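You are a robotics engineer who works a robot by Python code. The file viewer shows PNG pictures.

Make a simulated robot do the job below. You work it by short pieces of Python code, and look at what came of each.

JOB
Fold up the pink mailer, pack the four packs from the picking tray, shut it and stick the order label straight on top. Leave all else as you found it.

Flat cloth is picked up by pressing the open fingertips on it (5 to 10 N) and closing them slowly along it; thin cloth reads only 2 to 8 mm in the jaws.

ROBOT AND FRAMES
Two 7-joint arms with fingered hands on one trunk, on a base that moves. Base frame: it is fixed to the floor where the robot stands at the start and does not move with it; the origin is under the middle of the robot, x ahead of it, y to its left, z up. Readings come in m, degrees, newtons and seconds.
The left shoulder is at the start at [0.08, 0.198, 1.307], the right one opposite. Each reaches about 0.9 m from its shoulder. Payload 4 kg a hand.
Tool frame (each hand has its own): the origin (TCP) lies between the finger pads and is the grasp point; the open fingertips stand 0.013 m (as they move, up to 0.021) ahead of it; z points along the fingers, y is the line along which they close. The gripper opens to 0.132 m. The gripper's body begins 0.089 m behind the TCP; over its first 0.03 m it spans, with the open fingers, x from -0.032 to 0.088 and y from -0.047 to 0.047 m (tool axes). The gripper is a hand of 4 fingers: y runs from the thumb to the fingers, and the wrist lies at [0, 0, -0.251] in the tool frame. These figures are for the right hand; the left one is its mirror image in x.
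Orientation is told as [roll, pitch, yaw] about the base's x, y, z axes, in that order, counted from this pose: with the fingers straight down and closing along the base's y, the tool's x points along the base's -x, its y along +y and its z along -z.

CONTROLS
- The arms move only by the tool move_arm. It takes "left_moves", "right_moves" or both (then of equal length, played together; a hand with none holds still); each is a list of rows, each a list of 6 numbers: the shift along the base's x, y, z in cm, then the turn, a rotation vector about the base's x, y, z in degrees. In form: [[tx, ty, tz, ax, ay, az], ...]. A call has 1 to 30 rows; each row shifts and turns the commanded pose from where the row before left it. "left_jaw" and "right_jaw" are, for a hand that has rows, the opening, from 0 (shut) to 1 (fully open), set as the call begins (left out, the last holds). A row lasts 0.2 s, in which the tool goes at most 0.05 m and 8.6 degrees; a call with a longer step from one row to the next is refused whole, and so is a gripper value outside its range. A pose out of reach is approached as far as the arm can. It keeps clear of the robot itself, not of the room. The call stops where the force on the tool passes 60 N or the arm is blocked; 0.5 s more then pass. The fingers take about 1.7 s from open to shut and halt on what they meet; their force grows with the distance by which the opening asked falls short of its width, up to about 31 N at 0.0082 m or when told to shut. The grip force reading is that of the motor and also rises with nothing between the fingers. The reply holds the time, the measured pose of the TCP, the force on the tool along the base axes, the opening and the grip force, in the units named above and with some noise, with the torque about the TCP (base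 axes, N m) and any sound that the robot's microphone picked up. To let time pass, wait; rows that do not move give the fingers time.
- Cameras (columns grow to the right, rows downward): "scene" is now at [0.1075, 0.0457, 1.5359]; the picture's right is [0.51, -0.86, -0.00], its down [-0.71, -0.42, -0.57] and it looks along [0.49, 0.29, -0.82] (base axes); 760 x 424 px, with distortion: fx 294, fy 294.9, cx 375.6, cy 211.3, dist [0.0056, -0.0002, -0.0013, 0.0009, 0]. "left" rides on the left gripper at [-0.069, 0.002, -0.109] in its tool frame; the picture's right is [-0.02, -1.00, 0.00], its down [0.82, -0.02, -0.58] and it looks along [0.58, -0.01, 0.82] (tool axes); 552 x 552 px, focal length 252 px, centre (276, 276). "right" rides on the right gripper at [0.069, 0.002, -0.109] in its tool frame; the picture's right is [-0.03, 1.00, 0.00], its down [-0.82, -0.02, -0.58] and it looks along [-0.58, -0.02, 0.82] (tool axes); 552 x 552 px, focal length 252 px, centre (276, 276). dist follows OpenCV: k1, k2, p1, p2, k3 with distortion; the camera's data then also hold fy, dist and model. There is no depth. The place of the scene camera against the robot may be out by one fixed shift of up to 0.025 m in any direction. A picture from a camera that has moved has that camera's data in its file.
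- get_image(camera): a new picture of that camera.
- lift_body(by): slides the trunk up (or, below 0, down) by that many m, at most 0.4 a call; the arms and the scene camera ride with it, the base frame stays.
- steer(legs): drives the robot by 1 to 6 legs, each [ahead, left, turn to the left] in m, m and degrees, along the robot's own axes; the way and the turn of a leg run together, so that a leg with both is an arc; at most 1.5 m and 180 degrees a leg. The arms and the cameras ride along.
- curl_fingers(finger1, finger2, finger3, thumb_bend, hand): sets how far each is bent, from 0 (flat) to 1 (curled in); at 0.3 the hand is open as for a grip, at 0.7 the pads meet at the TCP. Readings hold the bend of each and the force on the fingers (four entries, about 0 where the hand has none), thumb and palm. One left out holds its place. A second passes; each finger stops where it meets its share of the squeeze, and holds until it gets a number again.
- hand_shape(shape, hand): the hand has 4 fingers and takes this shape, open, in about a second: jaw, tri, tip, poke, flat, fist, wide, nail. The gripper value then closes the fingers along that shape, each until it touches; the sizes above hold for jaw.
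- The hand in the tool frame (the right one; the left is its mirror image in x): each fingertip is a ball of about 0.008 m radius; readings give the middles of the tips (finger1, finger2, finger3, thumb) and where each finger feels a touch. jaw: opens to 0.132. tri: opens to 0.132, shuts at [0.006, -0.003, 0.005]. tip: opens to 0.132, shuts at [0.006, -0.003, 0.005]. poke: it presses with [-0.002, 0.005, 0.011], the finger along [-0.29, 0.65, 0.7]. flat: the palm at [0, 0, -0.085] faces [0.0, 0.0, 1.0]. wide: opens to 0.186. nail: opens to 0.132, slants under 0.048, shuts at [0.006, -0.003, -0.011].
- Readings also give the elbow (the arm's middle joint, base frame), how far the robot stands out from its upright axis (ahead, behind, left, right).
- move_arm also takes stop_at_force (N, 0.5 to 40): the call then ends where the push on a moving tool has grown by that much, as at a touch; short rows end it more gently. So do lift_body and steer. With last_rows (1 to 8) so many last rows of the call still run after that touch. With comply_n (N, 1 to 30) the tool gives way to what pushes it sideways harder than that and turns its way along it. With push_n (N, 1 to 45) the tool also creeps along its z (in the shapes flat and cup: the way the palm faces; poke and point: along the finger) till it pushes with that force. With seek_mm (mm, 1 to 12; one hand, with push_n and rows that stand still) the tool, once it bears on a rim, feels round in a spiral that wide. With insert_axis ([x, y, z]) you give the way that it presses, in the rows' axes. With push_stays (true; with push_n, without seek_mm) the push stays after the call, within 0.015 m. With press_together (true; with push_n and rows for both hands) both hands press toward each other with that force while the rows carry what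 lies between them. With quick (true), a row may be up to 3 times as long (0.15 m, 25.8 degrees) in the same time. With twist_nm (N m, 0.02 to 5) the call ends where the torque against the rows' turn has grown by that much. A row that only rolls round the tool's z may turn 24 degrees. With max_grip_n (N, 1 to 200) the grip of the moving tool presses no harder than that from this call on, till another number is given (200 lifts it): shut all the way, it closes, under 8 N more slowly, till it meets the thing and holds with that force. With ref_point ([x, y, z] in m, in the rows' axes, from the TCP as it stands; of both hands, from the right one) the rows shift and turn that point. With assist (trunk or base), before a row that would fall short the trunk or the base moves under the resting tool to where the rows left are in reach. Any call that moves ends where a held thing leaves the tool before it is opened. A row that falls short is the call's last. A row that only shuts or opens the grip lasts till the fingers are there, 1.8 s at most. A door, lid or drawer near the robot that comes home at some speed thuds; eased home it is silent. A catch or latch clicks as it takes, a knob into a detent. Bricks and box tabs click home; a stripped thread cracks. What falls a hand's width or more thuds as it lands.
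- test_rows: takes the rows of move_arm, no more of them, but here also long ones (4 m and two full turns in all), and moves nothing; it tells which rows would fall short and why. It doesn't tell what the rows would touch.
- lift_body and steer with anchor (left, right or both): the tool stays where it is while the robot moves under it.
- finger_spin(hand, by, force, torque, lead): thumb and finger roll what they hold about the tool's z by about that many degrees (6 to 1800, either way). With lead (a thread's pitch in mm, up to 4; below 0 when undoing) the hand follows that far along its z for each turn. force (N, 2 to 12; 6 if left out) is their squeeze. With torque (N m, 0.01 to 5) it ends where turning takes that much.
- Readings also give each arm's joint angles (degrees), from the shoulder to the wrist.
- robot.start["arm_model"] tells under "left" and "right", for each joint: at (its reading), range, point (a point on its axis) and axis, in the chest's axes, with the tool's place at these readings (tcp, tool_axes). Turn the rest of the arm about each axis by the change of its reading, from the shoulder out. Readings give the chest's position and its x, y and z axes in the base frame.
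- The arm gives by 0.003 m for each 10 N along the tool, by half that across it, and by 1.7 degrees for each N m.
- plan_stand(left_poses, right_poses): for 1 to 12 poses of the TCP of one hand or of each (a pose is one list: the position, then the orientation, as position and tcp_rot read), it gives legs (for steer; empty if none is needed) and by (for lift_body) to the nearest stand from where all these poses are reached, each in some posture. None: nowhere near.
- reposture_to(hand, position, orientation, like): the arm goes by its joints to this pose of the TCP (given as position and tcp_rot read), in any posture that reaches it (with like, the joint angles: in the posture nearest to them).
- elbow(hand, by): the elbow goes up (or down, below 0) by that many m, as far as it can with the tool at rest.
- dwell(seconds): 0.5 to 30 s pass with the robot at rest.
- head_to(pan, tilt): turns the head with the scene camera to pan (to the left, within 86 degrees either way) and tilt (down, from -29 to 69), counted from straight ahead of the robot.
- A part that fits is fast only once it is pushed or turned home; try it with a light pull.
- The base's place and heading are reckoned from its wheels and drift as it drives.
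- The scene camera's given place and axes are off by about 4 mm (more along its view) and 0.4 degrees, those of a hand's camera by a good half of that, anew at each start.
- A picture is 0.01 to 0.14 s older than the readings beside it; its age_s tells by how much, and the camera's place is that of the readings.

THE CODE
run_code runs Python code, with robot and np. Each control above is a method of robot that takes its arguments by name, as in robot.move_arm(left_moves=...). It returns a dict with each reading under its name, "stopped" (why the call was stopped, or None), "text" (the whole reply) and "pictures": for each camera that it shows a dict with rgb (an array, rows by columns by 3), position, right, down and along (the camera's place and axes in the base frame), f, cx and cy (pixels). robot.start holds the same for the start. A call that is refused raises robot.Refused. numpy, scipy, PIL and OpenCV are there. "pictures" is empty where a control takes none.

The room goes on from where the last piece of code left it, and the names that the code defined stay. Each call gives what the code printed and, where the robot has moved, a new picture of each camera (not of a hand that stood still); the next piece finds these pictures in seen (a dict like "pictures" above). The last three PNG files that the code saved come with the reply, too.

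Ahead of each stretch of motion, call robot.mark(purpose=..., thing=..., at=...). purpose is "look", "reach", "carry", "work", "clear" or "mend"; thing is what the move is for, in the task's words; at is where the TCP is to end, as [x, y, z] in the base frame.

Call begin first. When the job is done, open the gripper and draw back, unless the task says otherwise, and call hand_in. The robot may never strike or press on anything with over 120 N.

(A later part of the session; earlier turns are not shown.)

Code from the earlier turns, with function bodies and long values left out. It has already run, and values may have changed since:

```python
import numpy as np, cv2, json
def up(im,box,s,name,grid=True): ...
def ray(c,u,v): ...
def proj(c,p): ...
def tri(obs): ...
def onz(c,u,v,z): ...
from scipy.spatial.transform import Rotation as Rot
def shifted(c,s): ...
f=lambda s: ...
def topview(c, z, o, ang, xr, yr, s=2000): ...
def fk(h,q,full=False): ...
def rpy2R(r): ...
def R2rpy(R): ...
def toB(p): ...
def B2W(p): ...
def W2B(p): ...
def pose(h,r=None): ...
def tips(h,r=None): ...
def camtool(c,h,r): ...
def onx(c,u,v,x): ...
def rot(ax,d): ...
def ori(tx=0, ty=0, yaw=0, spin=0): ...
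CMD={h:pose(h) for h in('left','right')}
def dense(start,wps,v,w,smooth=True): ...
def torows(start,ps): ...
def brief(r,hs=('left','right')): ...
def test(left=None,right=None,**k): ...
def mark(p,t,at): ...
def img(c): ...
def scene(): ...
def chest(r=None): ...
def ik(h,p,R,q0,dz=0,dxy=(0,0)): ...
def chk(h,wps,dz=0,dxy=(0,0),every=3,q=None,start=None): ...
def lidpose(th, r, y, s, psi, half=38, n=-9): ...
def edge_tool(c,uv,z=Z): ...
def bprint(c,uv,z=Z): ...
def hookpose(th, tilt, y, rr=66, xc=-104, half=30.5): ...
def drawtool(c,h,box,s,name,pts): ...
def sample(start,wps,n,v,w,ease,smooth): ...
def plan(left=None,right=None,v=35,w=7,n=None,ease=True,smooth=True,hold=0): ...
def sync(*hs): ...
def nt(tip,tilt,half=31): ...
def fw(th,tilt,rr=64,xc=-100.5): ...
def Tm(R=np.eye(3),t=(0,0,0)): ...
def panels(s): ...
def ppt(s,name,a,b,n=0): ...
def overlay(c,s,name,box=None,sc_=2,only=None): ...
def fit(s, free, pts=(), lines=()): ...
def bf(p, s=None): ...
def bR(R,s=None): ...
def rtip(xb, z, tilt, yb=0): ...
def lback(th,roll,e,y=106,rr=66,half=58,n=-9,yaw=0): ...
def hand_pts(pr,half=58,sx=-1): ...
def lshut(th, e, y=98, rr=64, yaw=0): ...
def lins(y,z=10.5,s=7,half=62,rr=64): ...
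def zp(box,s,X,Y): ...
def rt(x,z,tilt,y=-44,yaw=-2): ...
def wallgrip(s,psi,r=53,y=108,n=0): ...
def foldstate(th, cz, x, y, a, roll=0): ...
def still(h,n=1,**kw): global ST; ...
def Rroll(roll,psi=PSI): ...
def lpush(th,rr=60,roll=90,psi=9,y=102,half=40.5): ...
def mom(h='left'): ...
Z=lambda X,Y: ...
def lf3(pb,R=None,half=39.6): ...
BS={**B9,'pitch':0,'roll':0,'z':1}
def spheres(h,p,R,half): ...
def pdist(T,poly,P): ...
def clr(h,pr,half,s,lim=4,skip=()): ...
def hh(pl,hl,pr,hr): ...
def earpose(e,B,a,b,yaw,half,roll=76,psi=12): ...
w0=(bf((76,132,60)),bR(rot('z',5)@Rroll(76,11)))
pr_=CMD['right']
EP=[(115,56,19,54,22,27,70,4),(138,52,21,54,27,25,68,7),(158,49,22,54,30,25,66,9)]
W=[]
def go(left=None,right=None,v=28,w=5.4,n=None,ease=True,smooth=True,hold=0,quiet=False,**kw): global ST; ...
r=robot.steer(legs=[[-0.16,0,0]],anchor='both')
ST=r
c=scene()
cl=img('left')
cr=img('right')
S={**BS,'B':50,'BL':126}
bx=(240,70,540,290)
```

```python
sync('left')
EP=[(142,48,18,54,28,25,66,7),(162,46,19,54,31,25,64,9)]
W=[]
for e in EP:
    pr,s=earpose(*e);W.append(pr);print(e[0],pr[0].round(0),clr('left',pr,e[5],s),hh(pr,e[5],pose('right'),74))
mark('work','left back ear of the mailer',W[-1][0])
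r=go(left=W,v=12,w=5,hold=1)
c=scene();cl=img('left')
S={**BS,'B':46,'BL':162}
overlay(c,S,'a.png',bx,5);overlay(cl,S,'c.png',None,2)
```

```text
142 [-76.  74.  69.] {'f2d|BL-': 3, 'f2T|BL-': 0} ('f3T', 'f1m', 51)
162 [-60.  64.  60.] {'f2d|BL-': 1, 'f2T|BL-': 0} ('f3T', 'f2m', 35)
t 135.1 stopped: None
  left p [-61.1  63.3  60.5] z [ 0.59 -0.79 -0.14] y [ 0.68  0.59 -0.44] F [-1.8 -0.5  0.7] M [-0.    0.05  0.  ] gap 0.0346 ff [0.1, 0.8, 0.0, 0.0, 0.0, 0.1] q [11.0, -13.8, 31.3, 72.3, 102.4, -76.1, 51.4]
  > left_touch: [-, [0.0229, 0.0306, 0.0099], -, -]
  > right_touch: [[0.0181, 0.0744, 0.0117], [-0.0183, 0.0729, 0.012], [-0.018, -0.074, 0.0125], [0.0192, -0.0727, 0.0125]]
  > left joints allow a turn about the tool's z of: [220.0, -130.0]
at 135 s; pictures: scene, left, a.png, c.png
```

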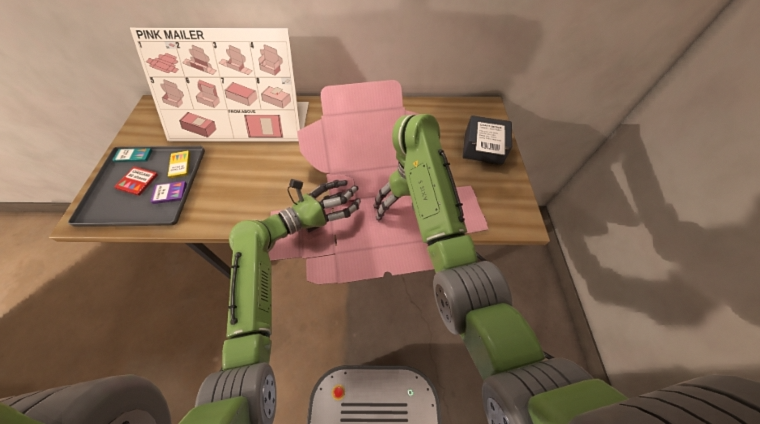

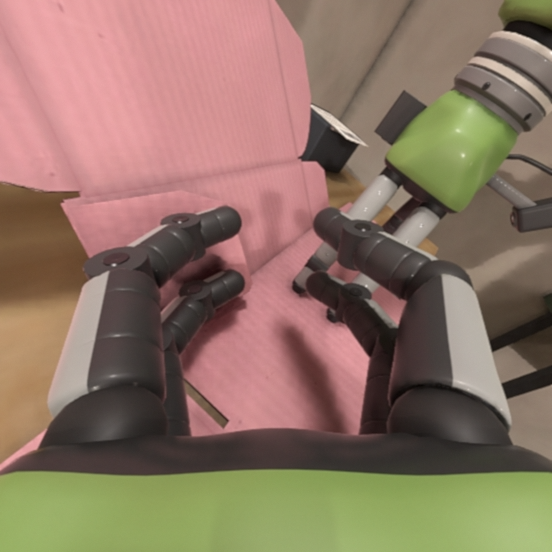

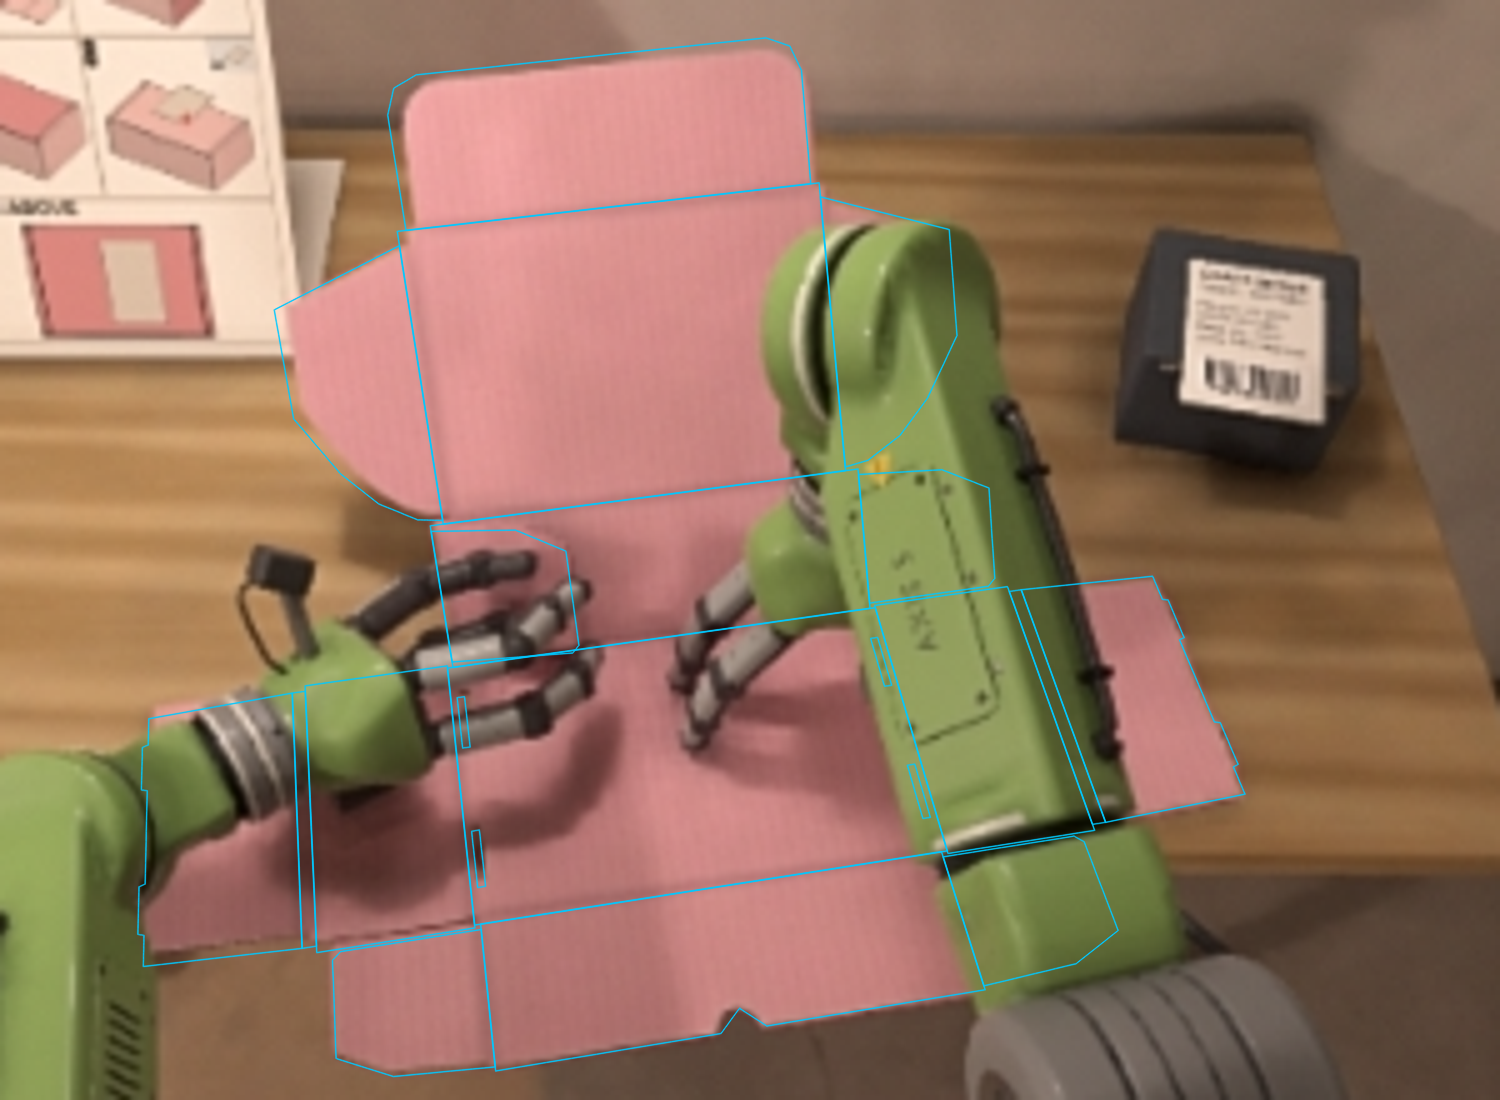

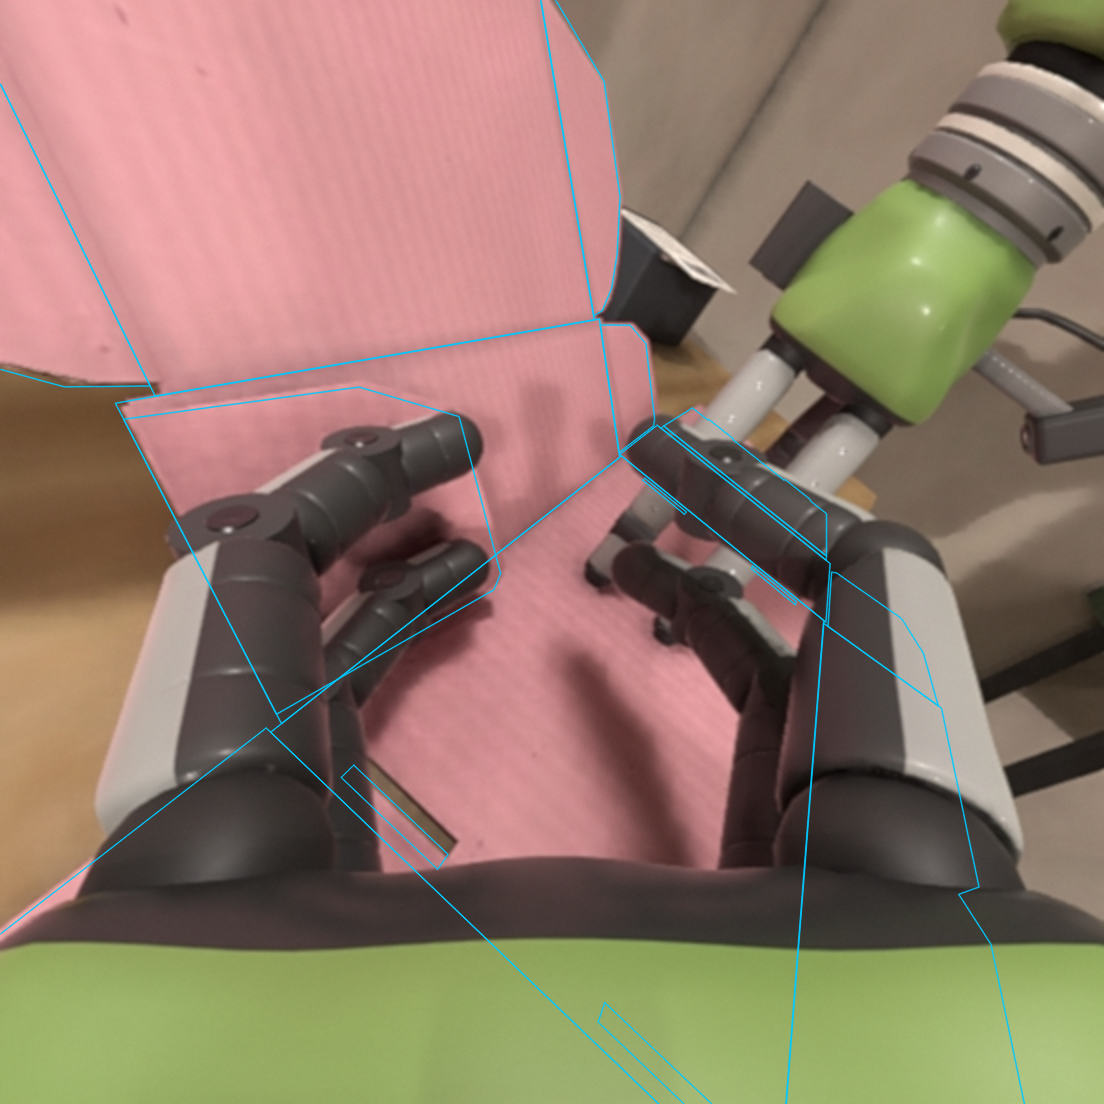

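```python
def Rhook(tilt,yaw):   # blank frame; fingers point forward (+x) by tilt, closing in that plane, thumb side low; then yaw
    t=np.radians(tilt);z=np.array([np.sin(t),0,-np.cos(t)]);y=np.array([np.cos(t),0,np.sin(t)])
    return rot('z',yaw)@np.stack([np.cross(y,z),y,z],1)
SS={**BS,'B':60,'BL':80,'F':0,'Lid':-4}
def fpose(F,rr,y,tilt,yaw,n=-9,half=39.5):
    s={**SS,'F':F};R=bR(Rhook(tilt,yaw))
    return (ppt(s,'F',-rr,y,n)-R@np.array([18.2,-half,5]),R),s
FP=[(0,100,104,56,-36,-14),(0,62,92,56,-36,-14),(25,62,92,55,-36),(55,62,92,52,-36),(85,62,94,48,-36),(115,62,96,44,-36),(145,62,98,40,-36)]
WF=[]
for e in FP:
    pr,s=fpose(*e);WF.append(pr);print(e[0],pr[0].round(0),clr('left',pr,39.5,s),hh(pr,39.5,pose('right'),74))
Rn=CMD['left'][1]
from scipy.spatial.transform import Slerp
def mixR(A,B_,t): return Slerp([0,1],Rot.from_matrix([A,B_]))(t).as_matrix()
out=[(bf((10,76,76)),mixR(Rn,WF[0][1],0.12)),(bf((-50,100,78)),mixR(Rn,WF[0][1],0.4)),(bf((-135,100,62)),mixR(Rn,WF[0][1],0.8))]
for pr in sample(CMD['left'],out+WF[:1],14,25,6,False,True): print(pr[0].round(0),clr('left',pr,39.5,SS))
q=chk('left',out+WF)
t=test(left=out+WF)
```

```text
0 [-291.   39.   23.] {} ('f2T', 'f1m', 149)
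0 [-252.   34.   23.] {'f3m|F-': 2, 'f3d|F-': 2} ('f2T', 'f1m', 111)
25 [-249.   34.   54.] {'f3d|F-': 1, 'f3T|F-': 0} ('f2T', 'f1m', 110)
55 [-231.   36.   81.] {'f3d|F-': 3, 'f3T|F-': 0} ('f2T', 'f1m', 100)
85 [-201.   42.   95.] {'f3T|F-': 0} ('f1T', 'f1m', 80)
115 [-167.   49.   92.] {'f3T|F-': 0} ('f1T', 'f1m', 55)
145 [-138.   55.   73.] {'f3T|F-': 0} ('f1T', 'f1m', 33)
[-92.  67.  72.] {'f1p|BL-': 2, 'f1m|BL-': -8, 'f1m|BL+': -7, 'f2p|BL-': 3, 'f2m|BL-': -6, 'f2m|BL+': -8}
[-117.   69.   76.] {'f1m|BL-': -2, 'f1m|BL+': -5, 'f2m|BL-': -8, 'f2m|BL+': -6, 'f2d|BL+': 0}
[-135.   73.   77.] {'f2m|BL-': 0, 'f2d|BL+': -2}
[-150.   78.   78.] {}
[-164.   81.   78.] {}
[-180.   82.   78.] {}
[-195.   80.   77.] {}
[-211.   78.   75.] {}
[-226.   76.   72.] {}
[-241.   72.   68.] {}
[-254.   68.   63.] {}
[-267.   62.   55.] {}
[-280.   52.   40.] {}
[-291.   39.   23.] {}
0 [-85.  66.  69.] [ 12. -19.  34.  79. 100. -79.  51.]  elb [-532.  201.  133.] wr [-232.  265.  114.]
3 [-135.   73.   77.] [ 14. -29.  37.  91.  93. -85.  45.]  elb [-576.  191.  137.] wr [-278.  267.  150.]
6 [-168.   81.   78.] [ 15. -36.  38. 101.  87. -89.  35.]  elb [-607.  182.  142.] wr [-313.  262.  177.]
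9 [-203.   80.   76.] [ 12. -43.  36. 112.  78. -86.  23.]  elb [-650.  175.  151.] wr [-353.  241.  196.]
12 [-237.   73.   69.] [  5. -50.  32. 122.  64. -75.   9.]  elb [-701.  182.  167.] wr [-398.  211.  204.]
15 [-270.   60.   52.] [-12. -56.  25. 128.  39. -55.   3.]  elb [-744.  235.  189.] wr [-443.  174.  193.]
18 [-286.   38.   23.] [-40. -54.  20. 126.  -7. -44.  34.]  elb [-709.  325.  188.] wr [-473.  130.  163.]
21 [-245.   35.   65.] [-30. -50.  28. 127.  12. -60.  21.]  elb [-691.  275.  169.] wr [-427.  124.  213.]
24 [-181.   46.   94.] [-19. -39.  42. 116.  32. -89.  19.]  elb [-611.  216.  149.] wr [-342.  125.  269.]
26 [-138.   55.   73.] [-15. -29.  45. 104.  37. -96.  19.]  elb [-557.  197.  146.] wr [-283.  126.  266.]
24 rows: left hand would fall short: row 11, 12, 13, 14, 15, 16, 17 (row 11: the arm would meet the robot's body; short by 0.014 m and 7.0 degrees; another posture of the arm reaches the last pose; with assist the robot looks for a place from which the rows are in reach)
left fingertips at the last pose, as now bent (base frame): [[0.338, 0.37, 0.885], [0.341, 0.406, 0.885], [0.303, 0.411, 0.853], [0.299, 0.374, 0.853]]
at 135 s; pictures: scene
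```

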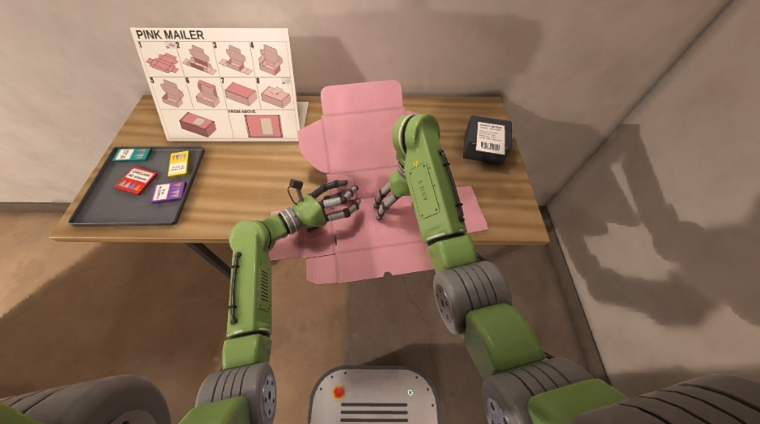

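```python
for tilt,yaw in((52,-58),(56,-68),(46,-60)):
    FP=[(0,94,92,tilt,yaw,-14),(0,64,80,tilt,yaw,-15),(25,63,84,tilt,yaw),(55,62,88,tilt-2,yaw+4),(85,62,94,tilt-4,yaw+10),(115,62,98,44,-42),(145,62,100,40,-36)]
    WF=[]
    for e in FP:
        pr,s=fpose(*e);WF.append(pr);print(e[0],pr[0].round(0),clr('left',pr,39.5,s),hh(pr,39.5,pose('right'),74))
    out=[(bf((10,76,76)),mixR(Rn,WF[0][1],0.12)),(bf((-50,90,78)),mixR(Rn,WF[0][1],0.5)),(bf((-130,85,62)),mixR(Rn,WF[0][1],0.9))]
    t=test(left=out+WF)
```

```text
0 [-291.   26.   21.] {} ('f2T', 'f1m', 141)
0 [-259.   19.   20.] {'f3m|F+': -1, 'f3m|F-': -3, 'f3d|F-': 0, 'f3m|FL+': 1, 'f3m|FL-': 1} ('f2T', 'f1m', 108)
25 [-257.   23.   54.] {'f3m|F-': -1, 'f3d|F-': 0, 'f3T|F-': 0, 'f3m|FL-': 2} ('f2T', 'f1m', 109)
55 [-237.   30.   80.] {'f3d|F-': 2, 'f3T|F-': 0} ('f2T', 'f1m', 97)
85 [-206.   40.   95.] {'f3d|F-': 4, 'f3T|F-': 0} ('f2T', 'f1m', 83)
115 [-170.   49.   92.] {'f3T|F-': 0} ('f1T', 'f1m', 58)
145 [-139.   57.   73.] {'f3T|F-': 0} ('f1T', 'f1m', 35)
25 rows: left hand would fall short: row 16, 17, 18 (row 16: the arm would meet the robot's body; short by 0.017 m and 7.0 degrees; another posture of the arm reaches the last pose; with assist the robot looks for a place from which the rows are in reach)
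left fingertips at the last pose, as now bent (base frame): [[0.337, 0.372, 0.885], [0.341, 0.408, 0.885], [0.303, 0.412, 0.853], [0.298, 0.376, 0.853]]
0 [-297.   28.   23.] {} ('f2T', 'f1m', 150)
0 [-266.   21.   22.] {'f3m|F+': 0, 'f3m|F-': -6, 'f3d|F-': 2, 'f3m|FL+': -2, 'f3m|FL-': -4} ('f2T', 'f1m', 117)
25 [-263.   26.   55.] {'f3m|F-': -3, 'f3d|F-': 0, 'f3T|F-': 0, 'f3m|FL-': -2} ('f2T', 'f1m', 117)
55 [-244.   32.   82.] {'f3d|F-': 1, 'f3T|F-': 0} ('f2T', 'f1m', 105)
85 [-213.   41.   96.] {'f3d|F-': 3, 'f3T|F-': 0} ('f2T', 'f1m', 89)
115 [-170.   49.   92.] {'f3T|F-': 0} ('f1T', 'f1m', 58)
145 [-139.   57.   73.] {'f3T|F-': 0} ('f1T', 'f1m', 35)
27 rows: left hand would fall short: row 17, 18 (row 17: the arm would meet the robot's body; short by 0.013 m and 4.0 degrees; another posture of the arm reaches the last pose; with assist the robot looks for a place from which the rows are in reach)
left fingertips at the last pose, as now bent (base frame): [[0.337, 0.372, 0.884], [0.341, 0.408, 0.885], [0.303, 0.413, 0.853], [0.298, 0.376, 0.853]]
0 [-290.   23.   19.] {} ('f2T', 'f1d', 137)
0 [-258.   16.   18.] {'f3m|F+': -6, 'f3m|F-': -6, 'f3d|F-': -2, 'f3m|FL+': 0, 'f3m|FL-': 4} ('f2T', 'f1m', 105)
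25 [-256.   21.   51.] {'f3m|F-': -4, 'f3d|F-': -3, 'f3T|F-': 0, 'f3m|FL-': 1} ('f2T', 'f1m', 104)
55 [-236.   27.   78.] {'f3d|F-': 1, 'f3T|F-': 0} ('f2T', 'f1m', 90)
85 [-205.   38.   92.] {'f3d|F-': 3, 'f3T|F-': 0} ('f2T', 'f1m', 75)
115 [-170.   49.   92.] {'f3T|F-': 0} ('f1T', 'f1m', 58)
145 [-139.   57.   73.] {'f3T|F-': 0} ('f1T', 'f1m', 35)
26 rows: every row is in reach
left fingertips at the last pose, as now bent (base frame): [[0.337, 0.372, 0.885], [0.341, 0.408, 0.885], [0.303, 0.413, 0.853], [0.298, 0.376, 0.853]]
at 135 s; pictures: scene
```

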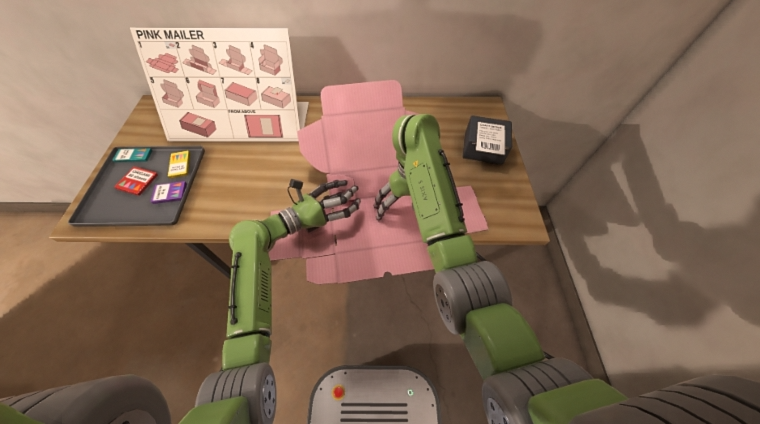

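```python
tilt,yaw=54,-50
FP=[(0,96,92,tilt,yaw,-15),(0,64,78,tilt,yaw,-16),(25,63,82,tilt,yaw),(55,62,88,tilt-2,yaw+2),(85,62,94,tilt-5,yaw+5),(115,62,98,44,-40),(145,62,100,40,-36)]
WF=[]
for e in FP:
    pr,s=fpose(*e);WF.append(pr);print(e[0],pr[0].round(0),clr('left',pr,39.5,s),hh(pr,39.5,pose('right'),74))
out=[(bf((10,76,76)),mixR(Rn,WF[0][1],0.12)),(bf((-50,92,78)),mixR(Rn,WF[0][1],0.45)),(bf((-130,88,62)),mixR(Rn,WF[0][1],0.9))]
t=test(left=out+WF[:2],v=28,w=5.4)
if 'every row' in t['text']:
    mark('reach','front wall of the mailer',WF[1][0])
    r=go(left=out+WF[:2],left_jaw=66/132)
    t=test(left=WF[2:],v=16,w=5)
    c=scene();cl=img('left')
    overlay(c,SS,'a.png',bx,5);overlay(cl,SS,'c.png',None,2)
```

```text
0 [-290.   26.   21.] {} ('f2T', 'f1m', 141)
0 [-256.   18.   20.] {'f3m|F-': 1, 'f3d|F-': 2} ('f2T', 'f1m', 106)
25 [-254.   22.   54.] {'f3m|F-': 2, 'f3d|F-': 1, 'f3T|F-': 0} ('f2T', 'f1m', 107)
55 [-235.   31.   81.] {'f3d|F-': 2, 'f3T|F-': 0} ('f2T', 'f1m', 98)
85 [-205.   41.   95.] {'f3d|F-': 4, 'f3T|F-': 0} ('f2T', 'f1m', 84)
115 [-169.   50.   92.] {'f3T|F-': 0} ('f1T', 'f1m', 58)
145 [-139.   57.   73.] {'f3T|F-': 0} ('f1T', 'f1m', 35)
25 rows: left hand would fall short: row 18, 19, 20, 21, 22, 23 (row 18: the arm would meet the robot's body; short by 0.009 m and 5.0 degrees; another posture of the arm reaches the last pose; with assist the robot looks for a place from which the rows are in reach)
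left fingertips at the last pose, as now bent (base frame): [[0.229, 0.294, 0.836], [0.242, 0.328, 0.837], [0.214, 0.338, 0.797], [0.201, 0.304, 0.797]]
at 135 s; pictures: scene
```

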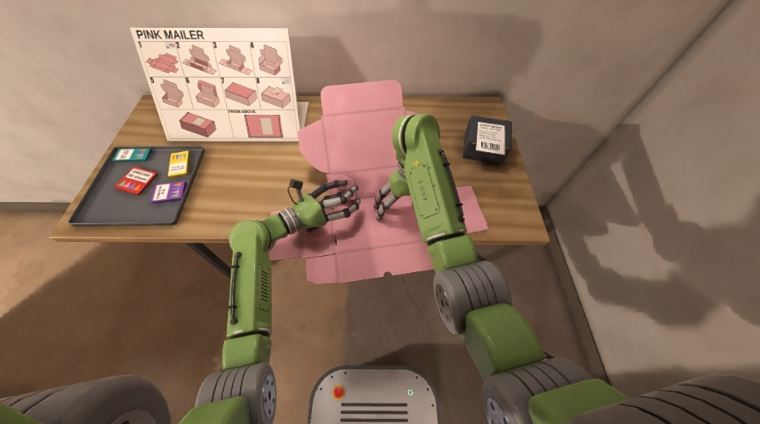

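```python
mark('clear','left back ear of the mailer',out[1][0])
r=go(left=out[:2],left_jaw=66/132)
print(W2B(ST['left_elbow']))
mark('reach','front wall of the mailer',WF[1][0])
t=test(left=out[2:]+WF[:2],v=28,w=5.4)
if 'every row' not in t['text']:
    r=robot.elbow(hand='left',by=0.06);ST=r;brief(r,('left',));print(W2B(ST['left_elbow']))
    t=test(left=out[2:]+WF,v=28,w=5.4)
c=scene();cl=img('left')
overlay(c,SS,'a.png',bx,5);overlay(cl,SS,'c.png',None,2)
```

```text
t 137.9 stopped: None
  left p [-172.    73.1   77.8] z [ 0.51 -0.76 -0.4 ] y [0.85 0.4  0.34] F [-0.4  0.3 -0.4] M [0.02 0.02 0.01] gap 0.066 ff [0.1, 0.1, 0.0, 0.0, 0.0, 0.1] q [15.0, -33.1, 36.9, 99.7, 90.7, -94.0, 26.3]
  > right_touch: [[0.0174, 0.0736, 0.012], [-0.0178, 0.0743, 0.0126], [-0.0174, -0.0738, 0.0124], [0.0185, -0.0743, 0.0121]]
  > left joints allow a turn about the tool's z of: [200.0, -80.0]
[-595.4937  181.4503  140.9   ]
16 rows: left hand would fall short: row 9, 10, 11, 12, 13, 14 (row 9: the arm would meet the robot's body; short by 0.011 m and 5.0 degrees; another posture of the arm reaches the last pose; with assist the robot looks for a place from which the rows are in reach)
left fingertips at the last pose, as now bent (base frame): [[0.238, 0.291, 0.848], [0.251, 0.324, 0.85], [0.205, 0.342, 0.784], [0.192, 0.307, 0.784]]
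t 138.6 stopped: None
  left p [-171.8   73.2   77.9] z [ 0.51 -0.76 -0.4 ] y [0.85 0.39 0.34] F [-0.  -0.1 -1. ] M [-0.03 -0.02  0.02] gap 0.066 ff [0.0, 0.0, 0.0, 0.0, 0.0, 0.0] q [15.0, -33.9, 38.4, 98.1, 90.7, -93.5, 25.2]
  > left hand out of reach, approached as far as the arm can: row 1
  > right_touch: [[0.0178, 0.0738, 0.0125], [-0.0176, 0.0738, 0.0123], [-0.0177, -0.0743, 0.0122], [0.0178, -0.0748, 0.0128]]
[-598.8334  185.2524  145.4   ]
22 rows: left hand would fall short: row 8, 9, 10, 11, 12, 13 (row 8: the arm would meet the robot's body; short by 0.003 m and 2.0 degrees; another posture of the arm reaches the last pose; with assist the robot looks for a place from which the rows are in reach)
left fingertips at the last pose, as now bent (base frame): [[0.348, 0.371, 0.894], [0.353, 0.406, 0.895], [0.291, 0.414, 0.843], [0.286, 0.377, 0.843]]
at 139 s; pictures: scene, left, a.png, c.png
```

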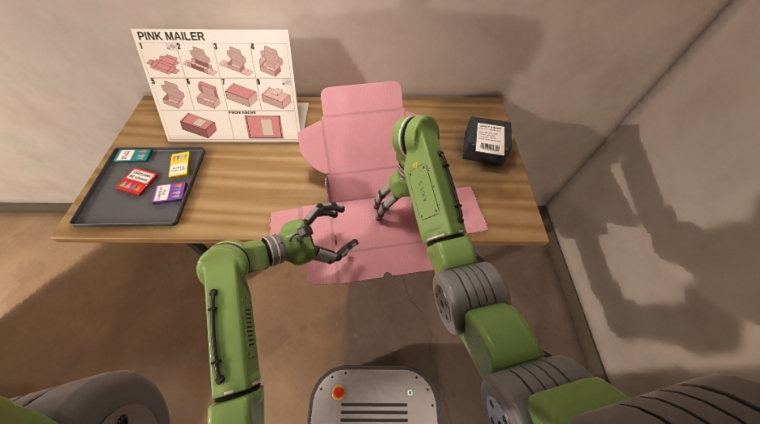

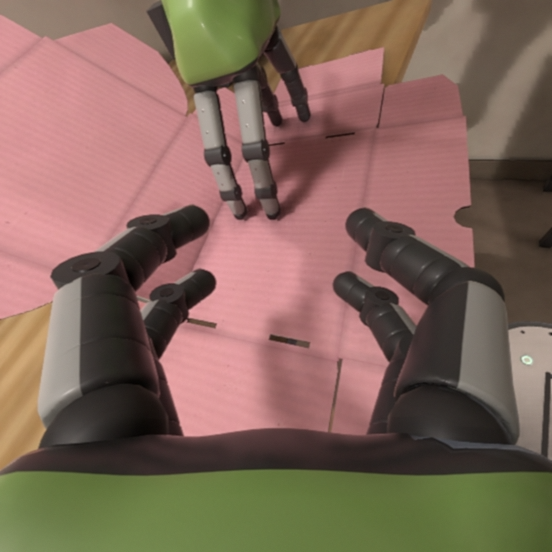

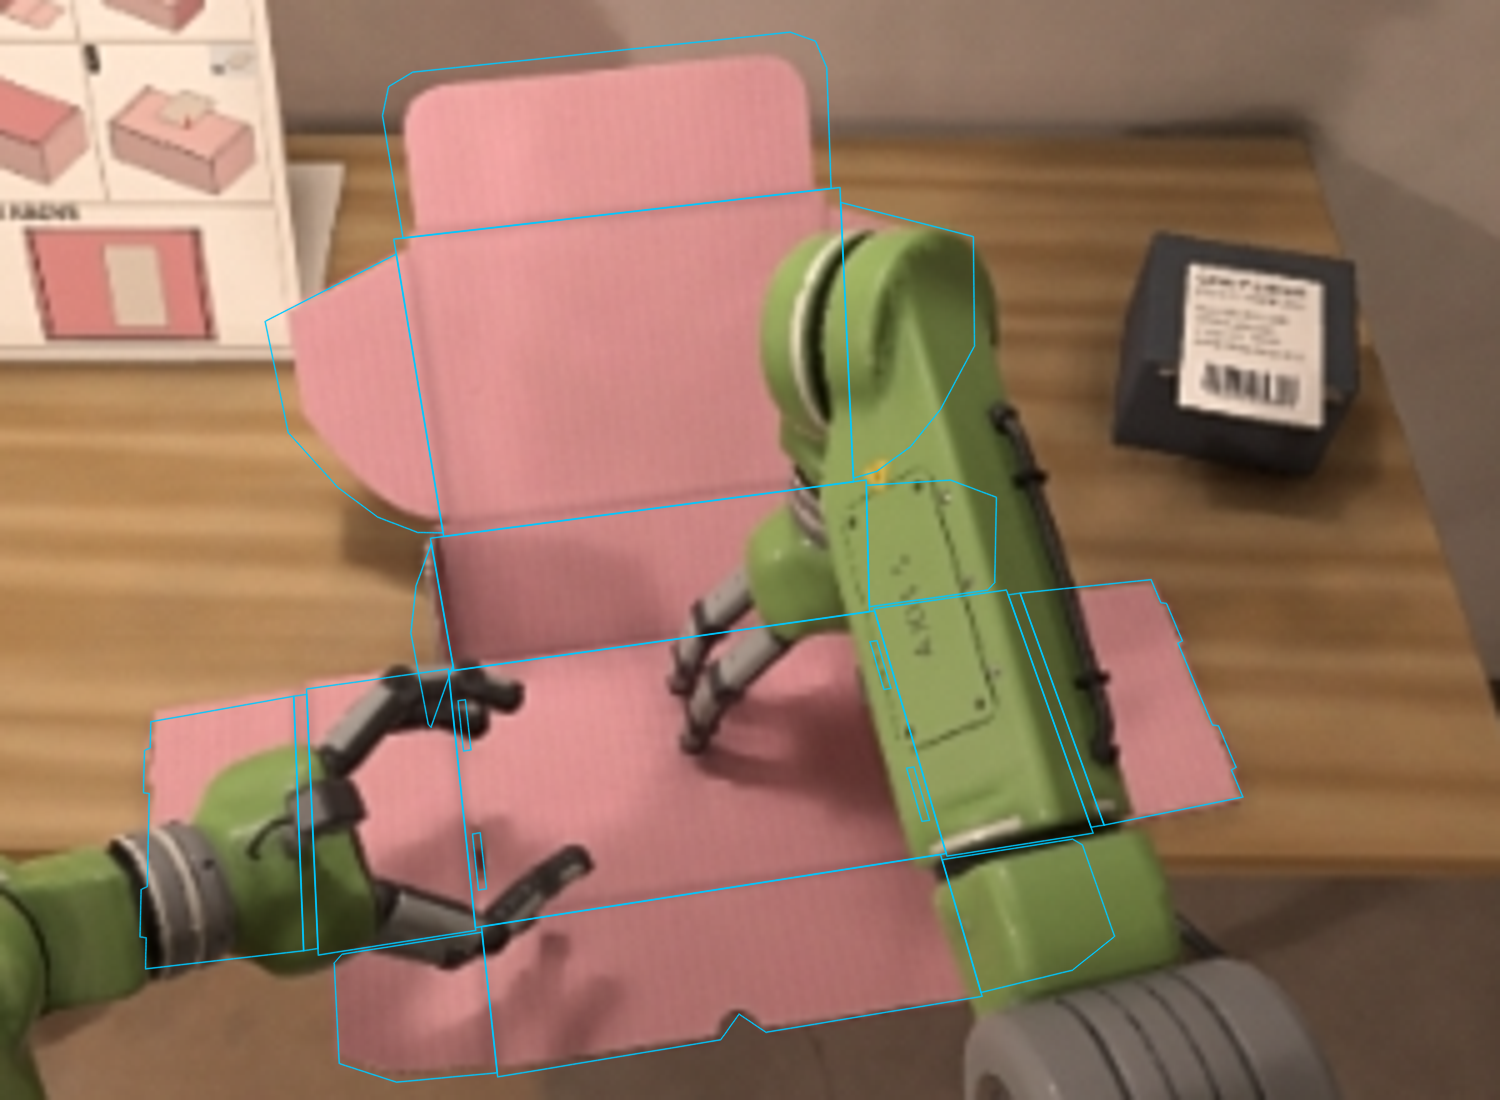

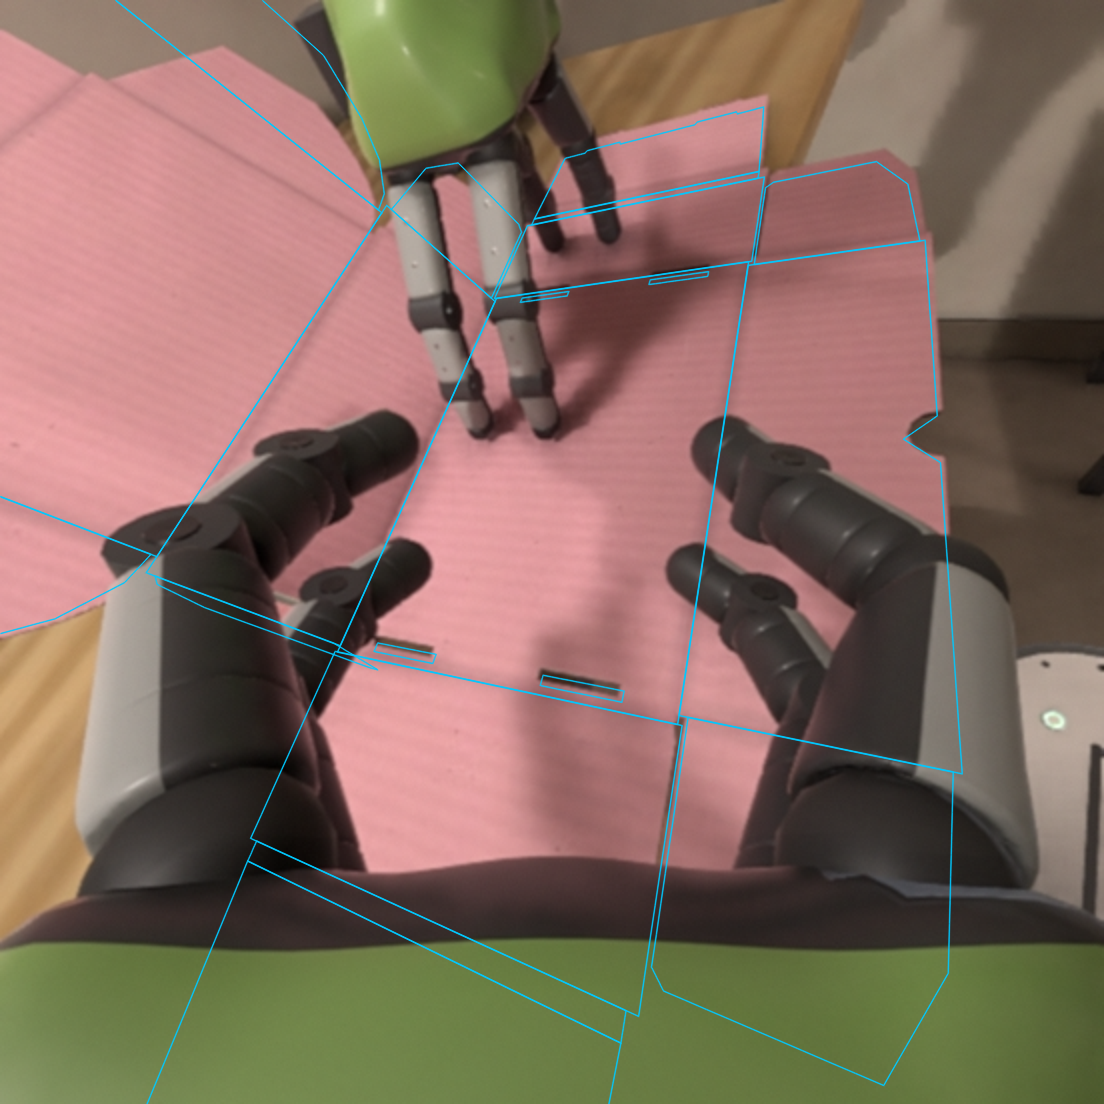

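```python
SS={**BS,'B':47,'BL':89,'F':0,'Lid':-4}
Rn=CMD['left'][1]
import re
for tilt in(44,48,54,62):
  for yaw in(-20,-35,-50,-65):
    FP=[(0,90,84,tilt,yaw,-15),(0,66,76,tilt,yaw,-16),(25,64,80,tilt,yaw),(55,62,88,tilt-2,yaw),(85,62,94,(tilt+44)/2,(yaw-40)/2),(115,62,98,44,-40),(150,62,100,40,-36)]
    WF=[fpose(*e)[0] for e in FP]
    out=[(WF[0][0]+[18,10,36],mixR(Rn,WF[0][1],0.85))]
    pl=plan(out+WF,None,28,5.4);t=robot.test_rows(left_moves=pl['left'][0][:30])
    print(tilt,yaw,len(pl['left'][0]),t['text'].split('\n')[0][:110],clr('left',WF[1],39.5,SS,2))
```

```text
44 -20 22 every row is in reach {'f3d|F-': 1}
44 -35 21 every row is in reach {'f3d|F-': 1}
44 -50 22 every row is in reach {'f3m|F+': 1, 'f3m|F-': -2, 'f3d|F-': -1}
44 -65 25 every row is in reach {'f3m|F+': -7, 'f3m|F-': -6, 'f3d|F-': -2, 'f3m|FL+': 0}
48 -20 22 every row is in reach {}
48 -35 21 every row is in reach {'f3d|F-': 2}
48 -50 22 every row is in reach {'f3m|F-': -1, 'f3d|F-': 0}
48 -65 25 every row is in reach {'f3m|F+': -4, 'f3m|F-': -6, 'f3d|F-': 0, 'f3m|FL+': -1, 'f3m|FL-': 1}
54 -20 22 every row is in reach {}
54 -35 21 every row is in reach {}
54 -50 22 left hand would fall short: row 7, 8, 9, 10, 11, 12, 13 (row 7: the arm would meet the robot's body; short by  {'f3m|F-': 2}
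54 -65 25 left hand would fall short: row 9, 10, 11, 12, 13, 14 (row 9: the arm would meet the robot's body; short by 0. {'f3m|F+': 0, 'f3m|F-': -3, 'f3m|FL+': 1, 'f3m|FL-': -1}
62 -20 24 left hand would fall short: row 5, 6, 7, 8, 9, 10, 11, 12, 13 (row 5: the arm would meet the robot's body; sho {}
62 -35 22 left hand would fall short: row 5, 6, 7, 8, 9, 10, 11, 12, 13 (row 5: the arm would meet the robot's body; sho {}
62 -50 22 left hand would fall short: row 6, 7, 8, 9, 10, 11, 12, 13 (row 6: the arm would meet the robot's body; short  {}
62 -65 25 left hand would fall short: row 7, 8, 9, 10, 11, 12, 13 (row 7: the arm would meet the robot's body; short by  {'f3m|F-': 1}
at 139 s; pictures: scene
```

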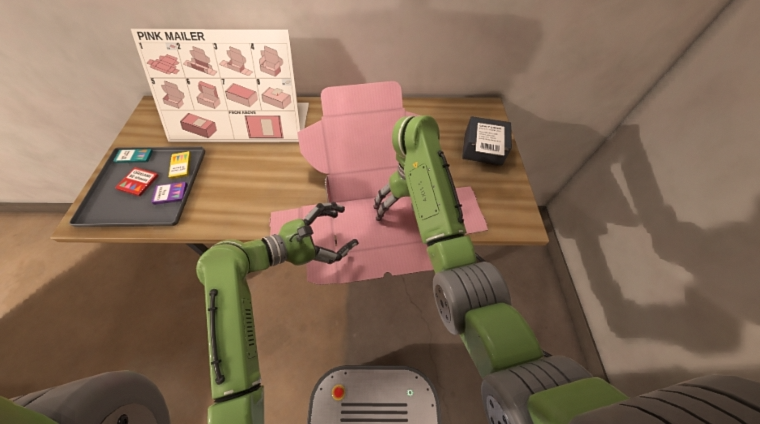

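```python
tilt,yaw=50,-32
FP=[(0,93,92,tilt,yaw,-14),(0,64,88,tilt,yaw,-16),(25,63,88,tilt,yaw),(55,62,90,tilt-1,yaw),(85,62,94,46,-33),(115,62,98,43,-35),(135,62,100,41,-36),(151,62,101,39,-36)]
WF=[]
for e in FP:
    pr,s=fpose(*e);WF.append(pr);print(e[0],pr[0].round(0),clr('left',pr,41,s),hh(pr,41,pose('right'),74))
out=[(WF[0][0]+[18,10,40],mixR(Rn,WF[0][1],0.85))]
for pr in sample(CMD['left'],out+WF[:2],14,25,6,False,True): print(pr[0].round(0),clr('left',pr,41,SS))
t=test(left=out+WF,v=28,w=5.4)
if 'every row' in t['text']:
    mark('reach','front wall of the mailer',WF[1][0])
    r=go(left=out+WF[:2],v=22);brief(r,('right',))
    c=scene();cl=img('left')
    overlay(c,SS,'a.png',bx,5);overlay(cl,SS,'c.png',None,2)
```

```text
0 [-277.   28.   20.] {} ('f2T', 'f1m', 129)
0 [-248.   29.   18.] {'f3d|F-': 3} ('f2T', 'f1d', 102)
25 [-245.   30.   53.] {'f3d|F-': 2, 'f3T|F-': 1} ('f2T', 'f1m', 102)
55 [-227.   35.   80.] {'f3T|F-': 1} ('f1T', 'f1m', 93)
85 [-198.   42.   94.] {'f3T|F-': 1} ('f1T', 'f1m', 75)
115 [-166.   51.   92.] {'f3T|F-': 0} ('f1T', 'f1m', 54)
135 [-147.   55.   81.] {'f3T|F-': 0} ('f1T', 'f1m', 40)
151 [-134.   58.   68.] {'f3d|F-': 4, 'f3T|F-': 0} ('f1T', 'f1m', 32)
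[-181.   71.   78.] {}
[-189.   68.   77.] {}
[-198.   65.   77.] {}
[-206.   62.   76.] {}
[-215.   58.   74.] {}
[-223.   55.   73.] {}
[-231.   51.   71.] {}
[-240.   47.   68.] {}
[-248.   43.   65.] {}
[-256.   39.   62.] {}
[-266.   35.   51.] {}
[-275.   29.   27.] {}
[-273.   28.   19.] {}
[-248.   29.   18.] {'f3d|F-': 3}
21 rows: every row is in reach
left fingertips at the last pose, as now bent (base frame): [[0.353, 0.373, 0.888], [0.357, 0.409, 0.889], [0.294, 0.417, 0.838], [0.289, 0.38, 0.838]]
t 140.3 stopped: stopped in row 5 (left hand): the arm was blocked (arm near the robot's body); the commanded pose is now the measured one
  left p [-189.1   68.1   76.2] z [ 0.53 -0.7  -0.48] y [0.83 0.32 0.45] F [-0.2 -0.2  0.5] M [ 0.01  0.01 -0.03] gap 0.066 ff [0.0, 0.0, 0.0, 0.0, 0.1, 0.0] q [11.9, -38.7, 38.8, 105.6, 82.3, -91.5, 22.4]
  > right_touch: [[0.0184, 0.0739, 0.0129], -, -, -]
  > left joints allow a turn about the tool's z of: [200.0, -10.0]
  > stops so far: 1
  > stopped in row 5 (left hand): the arm was blocked (arm near the robot's body); the commanded pose is now the measured one
t 140.3 stopped: stopped in row 5 (left hand): the arm was blocked (arm near the robot's body); the commanded pose is now the measured one
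  right p [-71.3 -81.2  15.8] z [ 0.  0. -1.] y [-0.17  0.99  0.  ] F [-0.4  0.3  1.1] M [0.05 0.03 0.07] gap 0.1308 ff [1.1, 0.3, 0.0, 0.0, 0.0, 0.1] q [-13.5, 12.6, 39.8, 55.3, 128.1, 137.2, 41.8]
  > right_touch: [[0.0184, 0.0739, 0.0129], -, -, -]
  > left joints allow a turn about the tool's z of: [200.0, -10.0]
  > stops so far: 1
  > stopped in row 5 (left hand): the arm was blocked (arm near the robot's body); the commanded pose is now the measured one
at 140 s; pictures: scene, left, a.png, c.png
```

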